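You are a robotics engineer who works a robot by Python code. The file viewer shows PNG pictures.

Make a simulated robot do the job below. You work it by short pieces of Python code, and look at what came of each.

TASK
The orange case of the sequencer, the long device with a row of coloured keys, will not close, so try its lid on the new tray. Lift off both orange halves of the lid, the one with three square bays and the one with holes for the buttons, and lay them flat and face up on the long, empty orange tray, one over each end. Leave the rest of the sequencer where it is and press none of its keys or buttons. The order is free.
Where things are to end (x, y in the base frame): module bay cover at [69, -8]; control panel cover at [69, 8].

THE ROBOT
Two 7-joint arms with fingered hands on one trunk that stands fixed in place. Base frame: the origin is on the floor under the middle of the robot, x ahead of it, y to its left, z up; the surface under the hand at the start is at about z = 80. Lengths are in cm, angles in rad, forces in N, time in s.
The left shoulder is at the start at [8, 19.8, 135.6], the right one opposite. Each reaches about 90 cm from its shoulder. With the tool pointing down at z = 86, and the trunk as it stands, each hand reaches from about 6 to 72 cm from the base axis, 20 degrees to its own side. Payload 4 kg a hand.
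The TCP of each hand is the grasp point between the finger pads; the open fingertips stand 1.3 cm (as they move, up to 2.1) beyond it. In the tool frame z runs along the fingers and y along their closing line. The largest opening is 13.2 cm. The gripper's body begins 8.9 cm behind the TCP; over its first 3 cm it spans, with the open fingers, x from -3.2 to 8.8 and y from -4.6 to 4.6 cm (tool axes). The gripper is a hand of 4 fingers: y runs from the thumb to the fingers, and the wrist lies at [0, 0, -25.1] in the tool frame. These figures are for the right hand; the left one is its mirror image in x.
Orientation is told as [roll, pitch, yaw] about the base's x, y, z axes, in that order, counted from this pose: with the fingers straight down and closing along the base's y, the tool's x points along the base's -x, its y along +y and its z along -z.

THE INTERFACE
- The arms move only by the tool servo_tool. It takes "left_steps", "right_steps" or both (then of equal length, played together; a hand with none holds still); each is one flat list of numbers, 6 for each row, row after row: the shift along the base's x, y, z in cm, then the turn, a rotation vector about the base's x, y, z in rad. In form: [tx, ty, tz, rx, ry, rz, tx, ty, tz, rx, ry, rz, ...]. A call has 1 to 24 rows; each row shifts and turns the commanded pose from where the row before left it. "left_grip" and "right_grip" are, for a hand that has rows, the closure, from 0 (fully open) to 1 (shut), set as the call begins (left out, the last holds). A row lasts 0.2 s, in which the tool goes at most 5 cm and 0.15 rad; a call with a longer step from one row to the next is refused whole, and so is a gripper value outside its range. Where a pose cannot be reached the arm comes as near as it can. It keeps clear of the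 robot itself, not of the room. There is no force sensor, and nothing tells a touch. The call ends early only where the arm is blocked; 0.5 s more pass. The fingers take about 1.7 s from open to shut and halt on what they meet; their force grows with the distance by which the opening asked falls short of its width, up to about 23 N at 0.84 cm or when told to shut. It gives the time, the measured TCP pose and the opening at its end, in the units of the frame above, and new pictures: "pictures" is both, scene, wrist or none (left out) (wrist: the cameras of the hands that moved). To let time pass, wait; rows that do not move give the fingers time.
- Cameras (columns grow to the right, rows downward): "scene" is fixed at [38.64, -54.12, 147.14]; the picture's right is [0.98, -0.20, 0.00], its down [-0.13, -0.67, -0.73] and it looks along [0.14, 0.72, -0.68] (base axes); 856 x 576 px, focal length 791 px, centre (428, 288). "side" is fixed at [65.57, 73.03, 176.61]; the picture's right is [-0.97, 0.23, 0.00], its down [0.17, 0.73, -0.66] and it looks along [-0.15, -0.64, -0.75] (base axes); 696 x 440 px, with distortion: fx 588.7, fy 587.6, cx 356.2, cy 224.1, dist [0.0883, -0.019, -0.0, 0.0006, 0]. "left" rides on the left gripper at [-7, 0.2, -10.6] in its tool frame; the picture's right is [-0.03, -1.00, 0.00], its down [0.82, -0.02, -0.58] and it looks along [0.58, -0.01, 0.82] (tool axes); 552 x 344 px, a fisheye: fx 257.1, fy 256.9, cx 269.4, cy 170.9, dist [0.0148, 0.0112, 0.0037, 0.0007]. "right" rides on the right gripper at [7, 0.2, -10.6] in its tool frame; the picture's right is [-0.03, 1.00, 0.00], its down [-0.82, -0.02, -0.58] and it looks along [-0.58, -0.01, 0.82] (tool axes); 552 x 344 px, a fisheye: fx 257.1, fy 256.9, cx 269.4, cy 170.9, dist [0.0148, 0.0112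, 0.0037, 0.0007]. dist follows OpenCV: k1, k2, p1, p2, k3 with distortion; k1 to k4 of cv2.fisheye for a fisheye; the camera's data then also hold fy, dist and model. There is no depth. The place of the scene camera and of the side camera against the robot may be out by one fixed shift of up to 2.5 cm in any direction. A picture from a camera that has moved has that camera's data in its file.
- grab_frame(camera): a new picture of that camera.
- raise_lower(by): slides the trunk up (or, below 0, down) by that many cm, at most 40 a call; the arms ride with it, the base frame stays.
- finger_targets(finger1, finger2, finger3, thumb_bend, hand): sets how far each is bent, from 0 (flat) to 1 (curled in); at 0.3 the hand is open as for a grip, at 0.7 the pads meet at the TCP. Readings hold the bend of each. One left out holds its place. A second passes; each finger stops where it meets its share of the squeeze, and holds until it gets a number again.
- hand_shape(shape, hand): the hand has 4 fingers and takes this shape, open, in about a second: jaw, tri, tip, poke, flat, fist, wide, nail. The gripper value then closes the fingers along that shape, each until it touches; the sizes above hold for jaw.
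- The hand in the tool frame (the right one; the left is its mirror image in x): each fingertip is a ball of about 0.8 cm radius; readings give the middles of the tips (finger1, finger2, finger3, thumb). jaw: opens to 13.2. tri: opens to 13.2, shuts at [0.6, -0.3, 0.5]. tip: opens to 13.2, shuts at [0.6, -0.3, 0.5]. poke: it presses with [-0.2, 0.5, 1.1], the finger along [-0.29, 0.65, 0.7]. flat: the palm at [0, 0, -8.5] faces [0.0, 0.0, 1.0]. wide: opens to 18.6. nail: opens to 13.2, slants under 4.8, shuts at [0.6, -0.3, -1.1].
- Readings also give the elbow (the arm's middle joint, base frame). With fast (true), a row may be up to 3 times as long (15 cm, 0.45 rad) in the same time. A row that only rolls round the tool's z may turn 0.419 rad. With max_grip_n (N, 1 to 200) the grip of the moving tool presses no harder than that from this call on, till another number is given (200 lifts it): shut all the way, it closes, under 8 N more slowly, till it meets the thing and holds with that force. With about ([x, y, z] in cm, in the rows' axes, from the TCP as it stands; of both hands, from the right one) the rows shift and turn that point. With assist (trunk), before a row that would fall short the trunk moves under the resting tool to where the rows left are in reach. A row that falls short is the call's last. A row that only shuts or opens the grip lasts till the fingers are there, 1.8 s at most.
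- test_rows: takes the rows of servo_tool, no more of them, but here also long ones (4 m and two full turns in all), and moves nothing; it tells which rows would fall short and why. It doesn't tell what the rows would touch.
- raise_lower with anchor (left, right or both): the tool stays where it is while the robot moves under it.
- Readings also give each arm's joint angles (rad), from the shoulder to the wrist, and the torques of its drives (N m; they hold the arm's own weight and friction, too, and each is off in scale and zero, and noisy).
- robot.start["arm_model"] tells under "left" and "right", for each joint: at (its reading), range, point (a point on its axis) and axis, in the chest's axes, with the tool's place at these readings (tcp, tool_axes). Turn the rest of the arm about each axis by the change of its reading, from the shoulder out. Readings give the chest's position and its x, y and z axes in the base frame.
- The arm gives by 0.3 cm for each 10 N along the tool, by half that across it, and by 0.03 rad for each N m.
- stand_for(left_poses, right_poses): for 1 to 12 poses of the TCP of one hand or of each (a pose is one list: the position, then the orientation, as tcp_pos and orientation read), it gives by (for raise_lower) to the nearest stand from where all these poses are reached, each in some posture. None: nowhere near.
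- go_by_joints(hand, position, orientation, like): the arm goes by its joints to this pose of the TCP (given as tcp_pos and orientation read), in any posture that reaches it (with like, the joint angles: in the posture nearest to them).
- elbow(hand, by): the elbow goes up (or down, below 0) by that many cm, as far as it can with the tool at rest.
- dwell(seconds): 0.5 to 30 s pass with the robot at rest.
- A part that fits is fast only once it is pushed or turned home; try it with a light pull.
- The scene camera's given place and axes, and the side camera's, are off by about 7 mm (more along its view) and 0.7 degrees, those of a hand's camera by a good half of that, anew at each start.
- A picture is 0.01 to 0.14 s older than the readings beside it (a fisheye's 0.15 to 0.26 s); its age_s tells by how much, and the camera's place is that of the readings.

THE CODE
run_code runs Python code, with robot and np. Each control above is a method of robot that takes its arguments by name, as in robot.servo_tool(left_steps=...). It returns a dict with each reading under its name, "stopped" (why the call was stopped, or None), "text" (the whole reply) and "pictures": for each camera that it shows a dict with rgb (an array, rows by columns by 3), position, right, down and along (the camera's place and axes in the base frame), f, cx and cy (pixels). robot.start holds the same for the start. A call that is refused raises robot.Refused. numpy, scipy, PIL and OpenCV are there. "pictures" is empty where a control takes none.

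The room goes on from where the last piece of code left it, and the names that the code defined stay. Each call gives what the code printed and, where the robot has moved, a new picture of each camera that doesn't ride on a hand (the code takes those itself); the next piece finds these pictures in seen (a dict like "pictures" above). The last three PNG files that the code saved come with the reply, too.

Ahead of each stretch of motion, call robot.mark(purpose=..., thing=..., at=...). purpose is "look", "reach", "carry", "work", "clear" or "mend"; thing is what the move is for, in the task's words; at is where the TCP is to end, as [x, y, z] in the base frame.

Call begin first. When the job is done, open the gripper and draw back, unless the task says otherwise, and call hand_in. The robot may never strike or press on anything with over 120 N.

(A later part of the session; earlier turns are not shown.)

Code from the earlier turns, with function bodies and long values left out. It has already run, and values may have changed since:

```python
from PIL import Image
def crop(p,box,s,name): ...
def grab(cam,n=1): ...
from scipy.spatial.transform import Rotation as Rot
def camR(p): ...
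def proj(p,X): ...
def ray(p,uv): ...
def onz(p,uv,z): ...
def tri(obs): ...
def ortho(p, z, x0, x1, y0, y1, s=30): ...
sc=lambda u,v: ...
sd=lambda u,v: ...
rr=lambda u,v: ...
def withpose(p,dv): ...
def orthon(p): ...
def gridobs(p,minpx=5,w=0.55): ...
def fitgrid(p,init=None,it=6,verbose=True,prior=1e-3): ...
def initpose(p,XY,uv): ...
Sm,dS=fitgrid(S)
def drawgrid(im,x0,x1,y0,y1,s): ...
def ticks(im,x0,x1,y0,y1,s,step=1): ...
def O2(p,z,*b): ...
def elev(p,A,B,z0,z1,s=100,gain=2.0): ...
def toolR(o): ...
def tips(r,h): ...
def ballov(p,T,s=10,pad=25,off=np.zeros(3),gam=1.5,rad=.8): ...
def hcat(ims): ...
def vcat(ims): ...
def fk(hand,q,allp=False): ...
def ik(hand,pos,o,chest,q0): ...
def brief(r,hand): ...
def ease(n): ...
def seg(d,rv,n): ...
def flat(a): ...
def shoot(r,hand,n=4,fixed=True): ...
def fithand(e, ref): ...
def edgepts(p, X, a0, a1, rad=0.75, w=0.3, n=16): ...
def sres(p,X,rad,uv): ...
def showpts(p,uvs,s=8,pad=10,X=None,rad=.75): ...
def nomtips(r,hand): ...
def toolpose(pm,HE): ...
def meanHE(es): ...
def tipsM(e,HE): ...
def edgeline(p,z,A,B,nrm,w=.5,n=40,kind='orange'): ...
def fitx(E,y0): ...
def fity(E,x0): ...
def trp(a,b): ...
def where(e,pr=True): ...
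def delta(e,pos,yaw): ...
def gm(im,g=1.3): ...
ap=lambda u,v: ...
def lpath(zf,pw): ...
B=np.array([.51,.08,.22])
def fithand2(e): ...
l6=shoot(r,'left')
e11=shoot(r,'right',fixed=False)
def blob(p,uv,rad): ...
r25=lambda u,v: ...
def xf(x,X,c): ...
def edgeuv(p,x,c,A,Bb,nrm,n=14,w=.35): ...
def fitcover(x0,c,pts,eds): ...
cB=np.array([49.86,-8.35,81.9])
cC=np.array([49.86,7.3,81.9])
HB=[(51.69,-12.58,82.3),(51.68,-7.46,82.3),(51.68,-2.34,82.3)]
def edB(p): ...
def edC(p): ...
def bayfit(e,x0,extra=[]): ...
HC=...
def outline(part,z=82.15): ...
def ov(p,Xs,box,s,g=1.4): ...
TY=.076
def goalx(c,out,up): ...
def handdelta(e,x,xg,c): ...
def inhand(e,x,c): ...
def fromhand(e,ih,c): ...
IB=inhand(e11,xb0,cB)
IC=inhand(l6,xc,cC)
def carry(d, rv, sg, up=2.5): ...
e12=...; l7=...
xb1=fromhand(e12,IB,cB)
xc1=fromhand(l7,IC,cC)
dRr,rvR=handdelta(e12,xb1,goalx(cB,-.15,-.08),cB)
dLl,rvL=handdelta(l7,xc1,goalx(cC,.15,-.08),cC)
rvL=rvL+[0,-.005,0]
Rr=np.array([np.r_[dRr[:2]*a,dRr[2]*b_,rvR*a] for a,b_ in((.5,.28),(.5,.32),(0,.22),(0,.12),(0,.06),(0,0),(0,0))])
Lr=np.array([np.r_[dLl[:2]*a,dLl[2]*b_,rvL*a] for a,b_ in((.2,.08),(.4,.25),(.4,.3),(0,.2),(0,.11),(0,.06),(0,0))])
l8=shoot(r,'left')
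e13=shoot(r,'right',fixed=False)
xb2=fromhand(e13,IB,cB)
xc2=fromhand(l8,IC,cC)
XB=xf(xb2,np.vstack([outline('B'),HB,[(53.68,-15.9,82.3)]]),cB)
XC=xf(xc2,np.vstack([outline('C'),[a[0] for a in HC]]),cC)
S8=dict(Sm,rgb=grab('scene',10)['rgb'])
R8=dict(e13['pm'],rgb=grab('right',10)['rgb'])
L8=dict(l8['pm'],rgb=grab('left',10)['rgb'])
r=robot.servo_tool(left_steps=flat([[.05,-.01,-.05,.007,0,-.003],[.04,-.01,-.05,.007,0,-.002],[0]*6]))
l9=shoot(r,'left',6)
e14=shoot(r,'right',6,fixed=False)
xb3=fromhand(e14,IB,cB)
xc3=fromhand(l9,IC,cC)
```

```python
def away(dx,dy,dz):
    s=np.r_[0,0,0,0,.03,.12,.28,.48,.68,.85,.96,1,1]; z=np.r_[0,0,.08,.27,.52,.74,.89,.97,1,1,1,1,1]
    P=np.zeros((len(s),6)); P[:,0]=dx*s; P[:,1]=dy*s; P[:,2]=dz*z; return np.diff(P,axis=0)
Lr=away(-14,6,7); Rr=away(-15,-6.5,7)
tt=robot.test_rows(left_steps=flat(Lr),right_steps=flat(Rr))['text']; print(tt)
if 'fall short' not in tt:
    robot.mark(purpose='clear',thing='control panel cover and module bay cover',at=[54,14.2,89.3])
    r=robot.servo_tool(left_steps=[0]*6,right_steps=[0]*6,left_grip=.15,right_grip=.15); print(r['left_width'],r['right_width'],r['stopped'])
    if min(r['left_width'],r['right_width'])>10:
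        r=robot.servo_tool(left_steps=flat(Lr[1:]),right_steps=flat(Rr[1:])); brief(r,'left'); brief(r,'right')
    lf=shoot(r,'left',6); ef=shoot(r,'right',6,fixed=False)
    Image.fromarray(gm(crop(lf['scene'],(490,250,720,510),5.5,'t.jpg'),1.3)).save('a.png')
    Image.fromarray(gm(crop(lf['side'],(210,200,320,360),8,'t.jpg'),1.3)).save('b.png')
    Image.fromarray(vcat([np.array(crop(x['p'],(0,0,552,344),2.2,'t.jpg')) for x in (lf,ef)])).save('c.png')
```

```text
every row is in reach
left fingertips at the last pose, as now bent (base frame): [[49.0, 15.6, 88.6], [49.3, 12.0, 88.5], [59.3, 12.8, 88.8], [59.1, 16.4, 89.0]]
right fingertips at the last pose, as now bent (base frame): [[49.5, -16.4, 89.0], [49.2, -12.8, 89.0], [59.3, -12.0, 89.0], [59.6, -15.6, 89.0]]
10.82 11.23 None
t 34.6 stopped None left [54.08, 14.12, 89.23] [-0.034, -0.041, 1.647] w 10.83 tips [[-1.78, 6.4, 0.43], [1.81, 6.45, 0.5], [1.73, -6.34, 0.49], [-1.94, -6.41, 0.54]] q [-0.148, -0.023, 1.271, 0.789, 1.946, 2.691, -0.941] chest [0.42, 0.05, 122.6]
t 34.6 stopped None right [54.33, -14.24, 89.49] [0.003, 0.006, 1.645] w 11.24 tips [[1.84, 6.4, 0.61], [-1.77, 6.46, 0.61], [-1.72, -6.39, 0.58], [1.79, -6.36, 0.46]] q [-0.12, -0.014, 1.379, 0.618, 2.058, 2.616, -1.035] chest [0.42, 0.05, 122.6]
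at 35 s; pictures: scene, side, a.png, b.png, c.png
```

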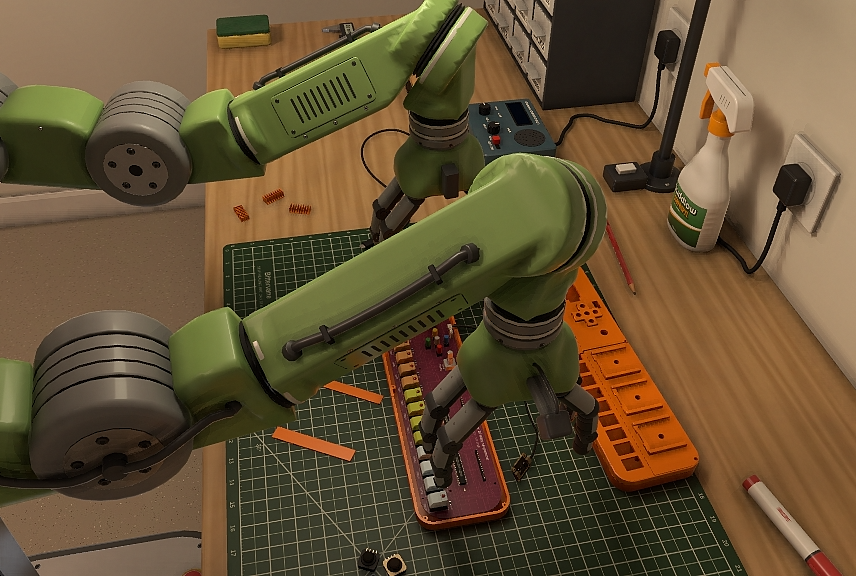

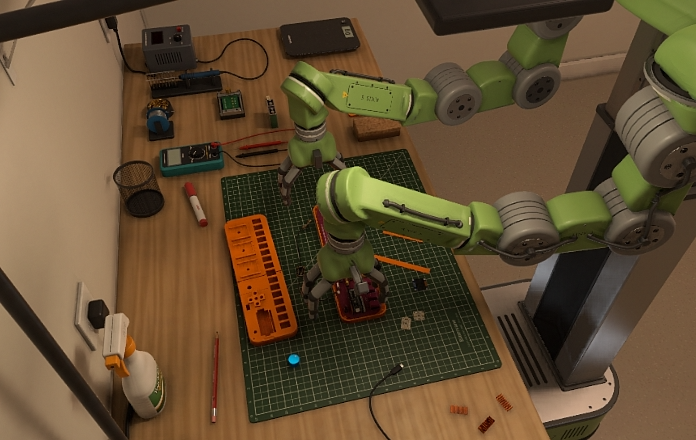

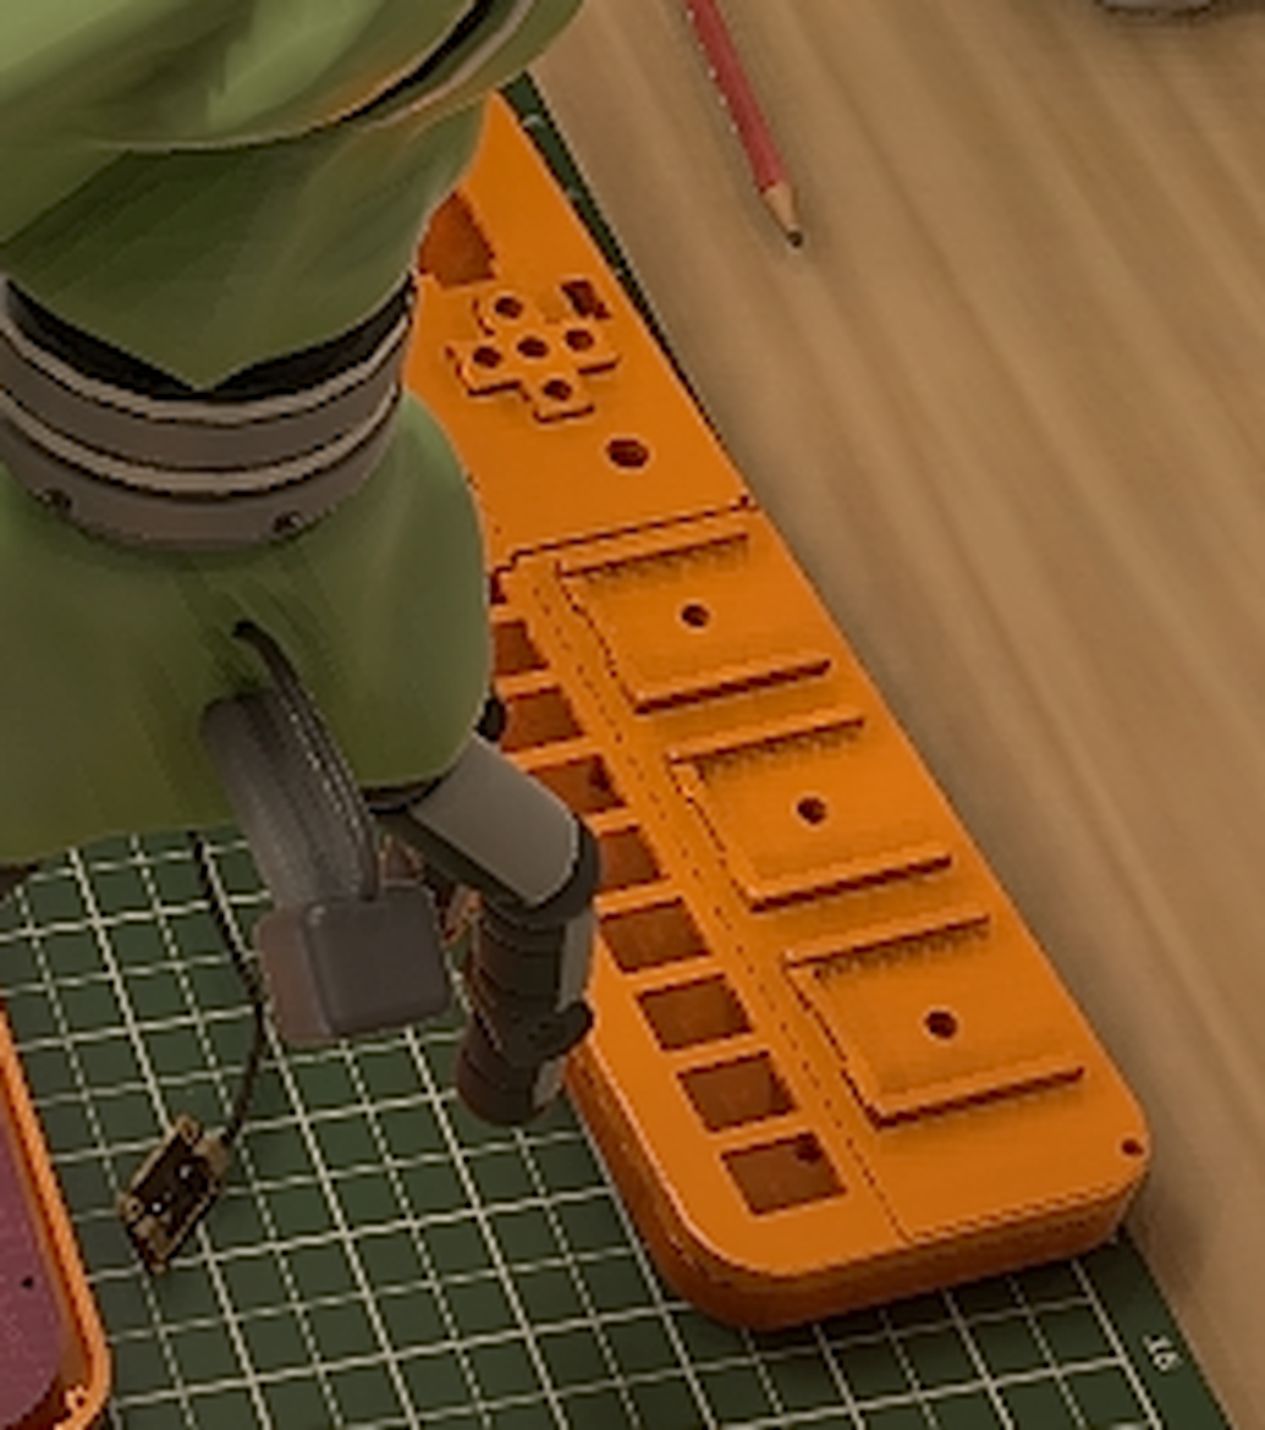

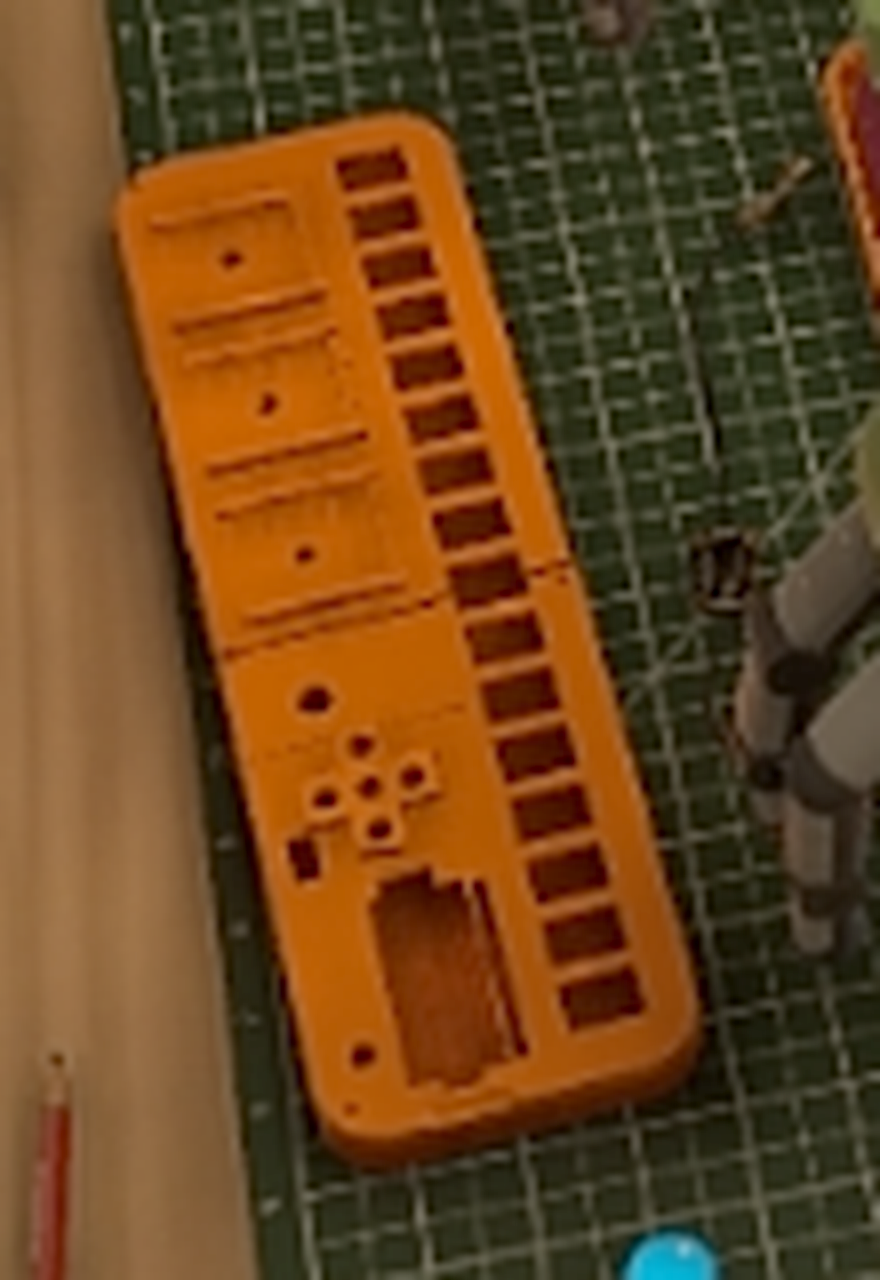

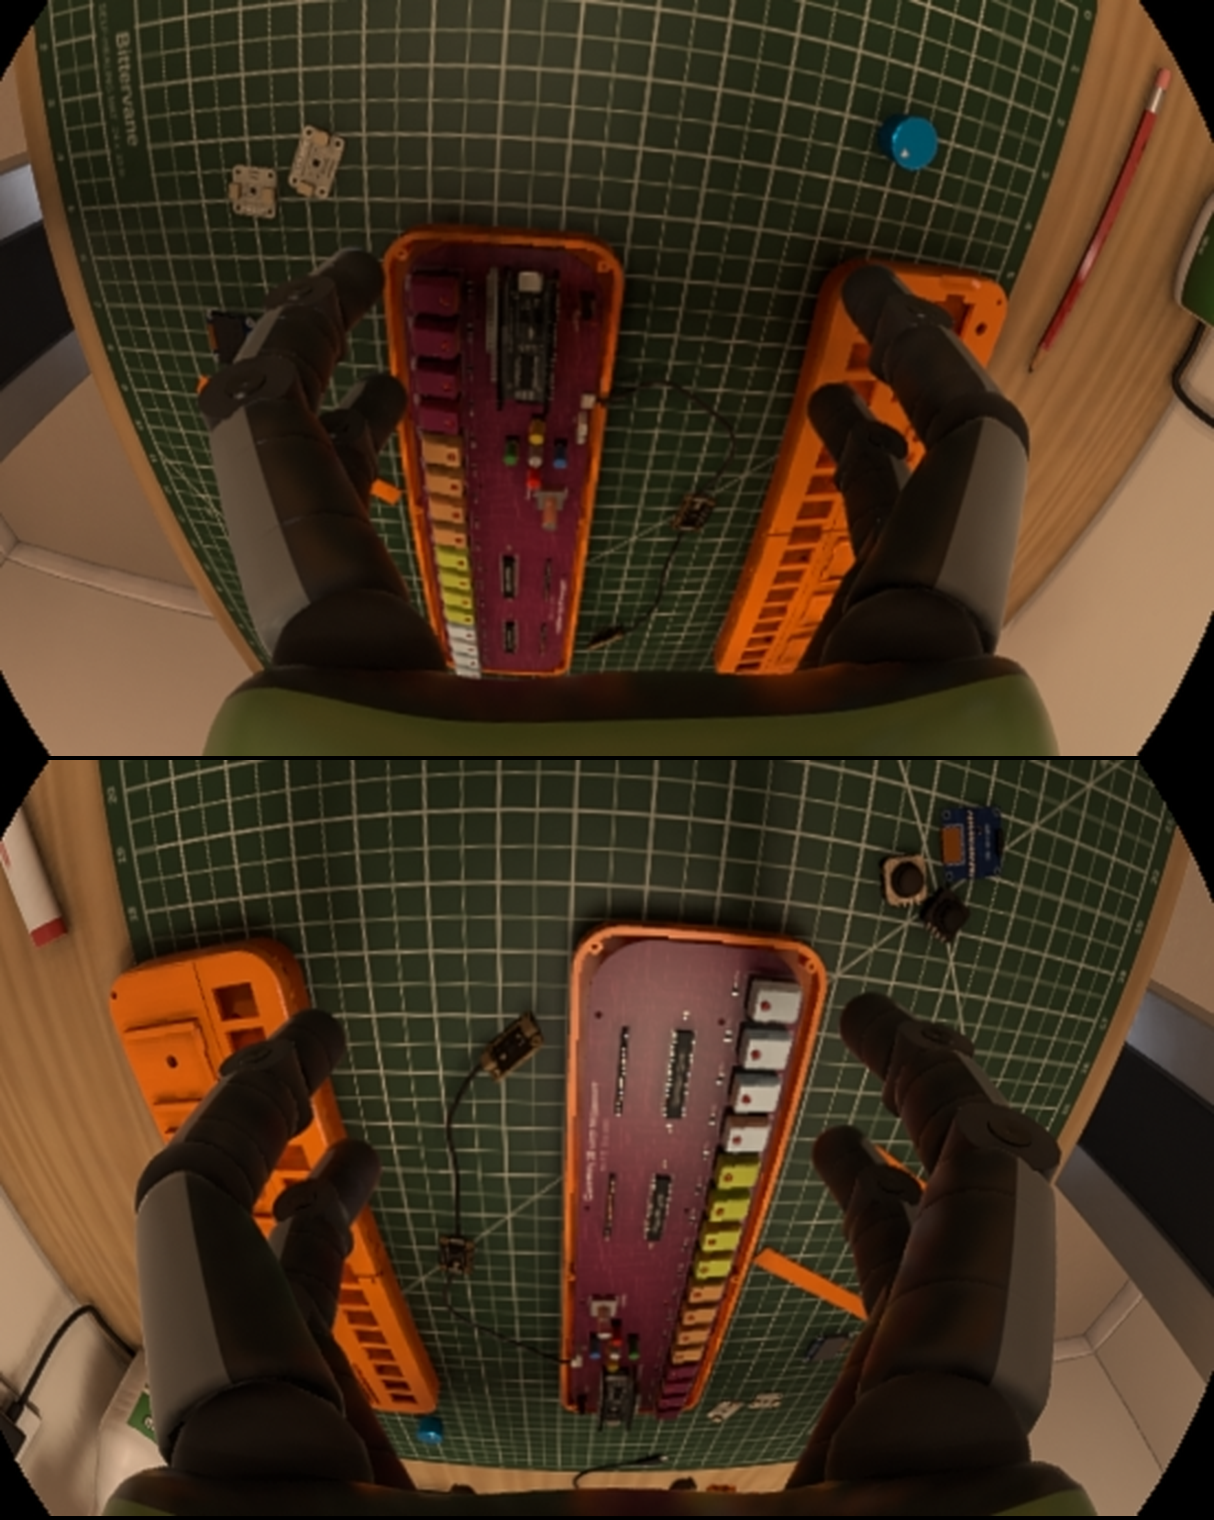

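```python
fithand2(lf); fithand2(ef)
sa=lambda u,v:(490+u/5.5-.5,250+v/5.5-.5); sb=lambda u,v:(210+u/8-.5,200+v/8-.5)
def both(a,b_): return tri([(lf['scene'],blob(lf['scene'],sa(*a),3.5)),(lf['side'],blob(lf['side'],sb(*b_),2.5))])[0]
PB=np.array([both(a,b_) for a,b_ in(((941,1024),(232,259)),((811,810),(268,404)),((695,615),(305,554)))])
PC=np.array([both(a,b_) for a,b_ in(((627,453),(314,699)),((557,389),(362,744)),((486,356),(413,775)))])
print(PB,PC)
print('bay centre (base)',(PB-(np.array(HB)-cB)@Rot.from_rotvec([0,0,TY]).as_matrix().T).mean(0)+B)
print('control centre (base)',(PC-(np.array([HC[2][0],HC[3][0],HC[4][0]])-cC)@Rot.from_rotvec([0,0,TY]).as_matrix().T).mean(0)+B)
print('case near',fitx(edgeline(ef['pm'],81.2,(45.3,-14),(45.3,-2),(-1,0)),-8),'far',fitx(edgeline(lf['pm'],81.4,(54.4,1),(54.4,12),(1,0)),6))
b=(43,76,-20,18,20)
Image.fromarray(np.hstack([O2(Sm,82.25,*b),O2(lf['scene'],82.25,*b)])).save('a.png')
Image.fromarray(O2(lf['side'],82.22,61,76,-20,18,40)).save('b.png')
```

```text
793 med 0.083 dv [-1.15  0.51  0.48] [-0.18  0.5   0.01]
852 med 0.109 dv [-0.33  0.28 -0.43] [-0.24  0.24  0.03]
[[ 70.98 -11.85  82.17]
 [ 70.57  -6.7   82.14]
 [ 70.19  -1.6   82.15]] [[70.43  2.89 82.1 ]
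 [69.51  4.68 82.4 ]
 [68.41  5.89 82.39]]
bay centre (base) [69.34 -7.66 81.98]
control centre (base) [68.1   8.08 81.98]
case near x@-8.0=45.240 slope -0.0016 far x@6.0=54.447 slope -0.0004
at 35 s; pictures: a.png, b.png
```

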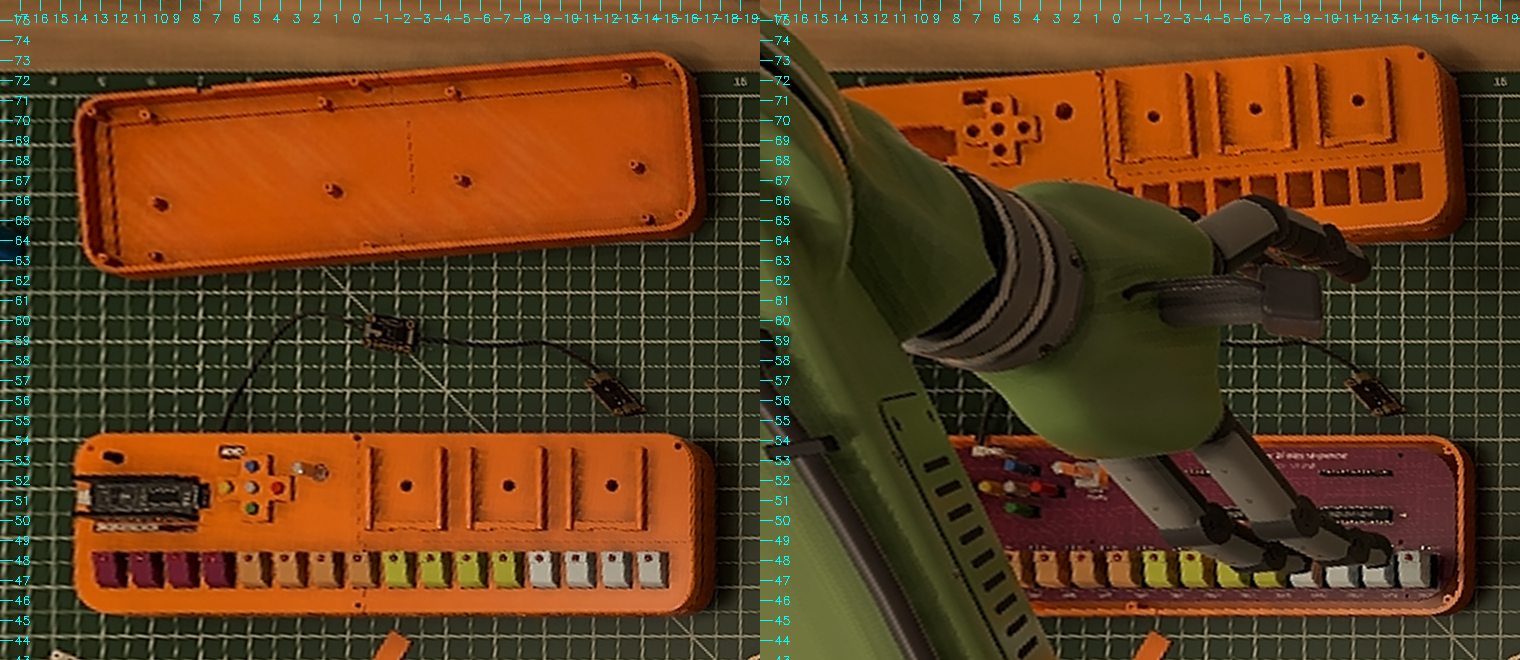

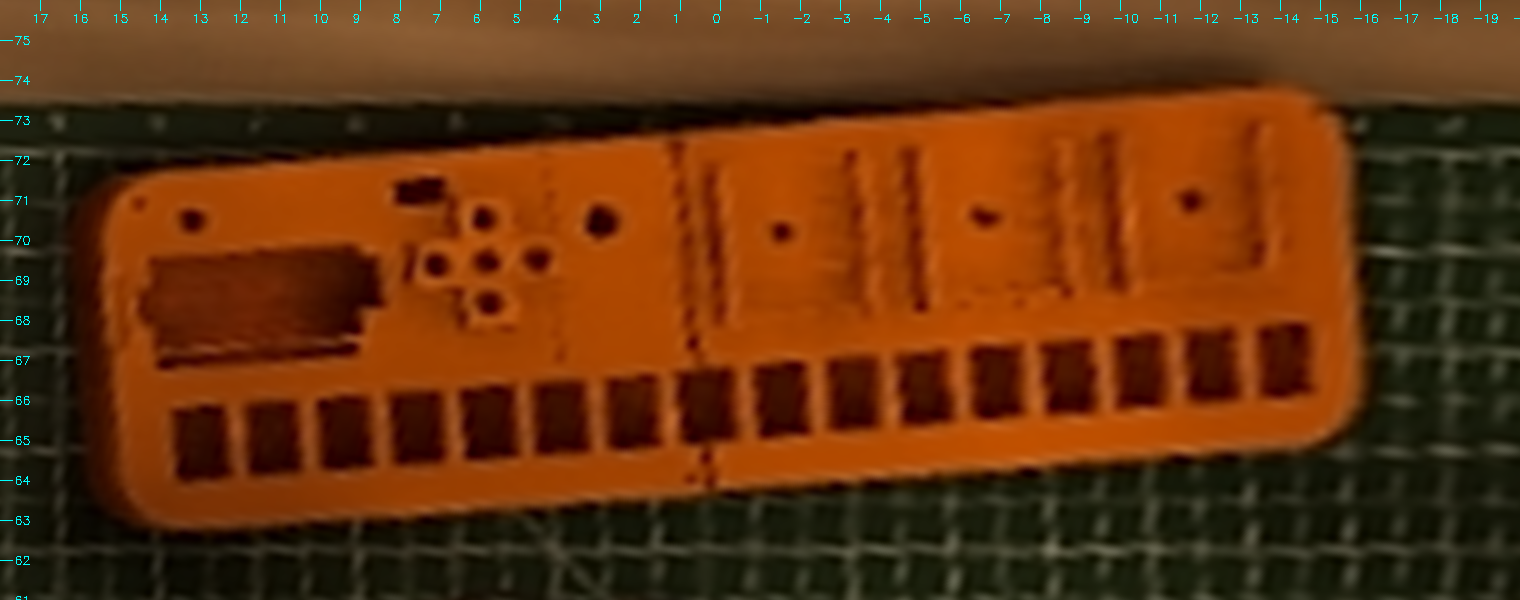

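Request:
hand_in()

```text
Handed in.
```

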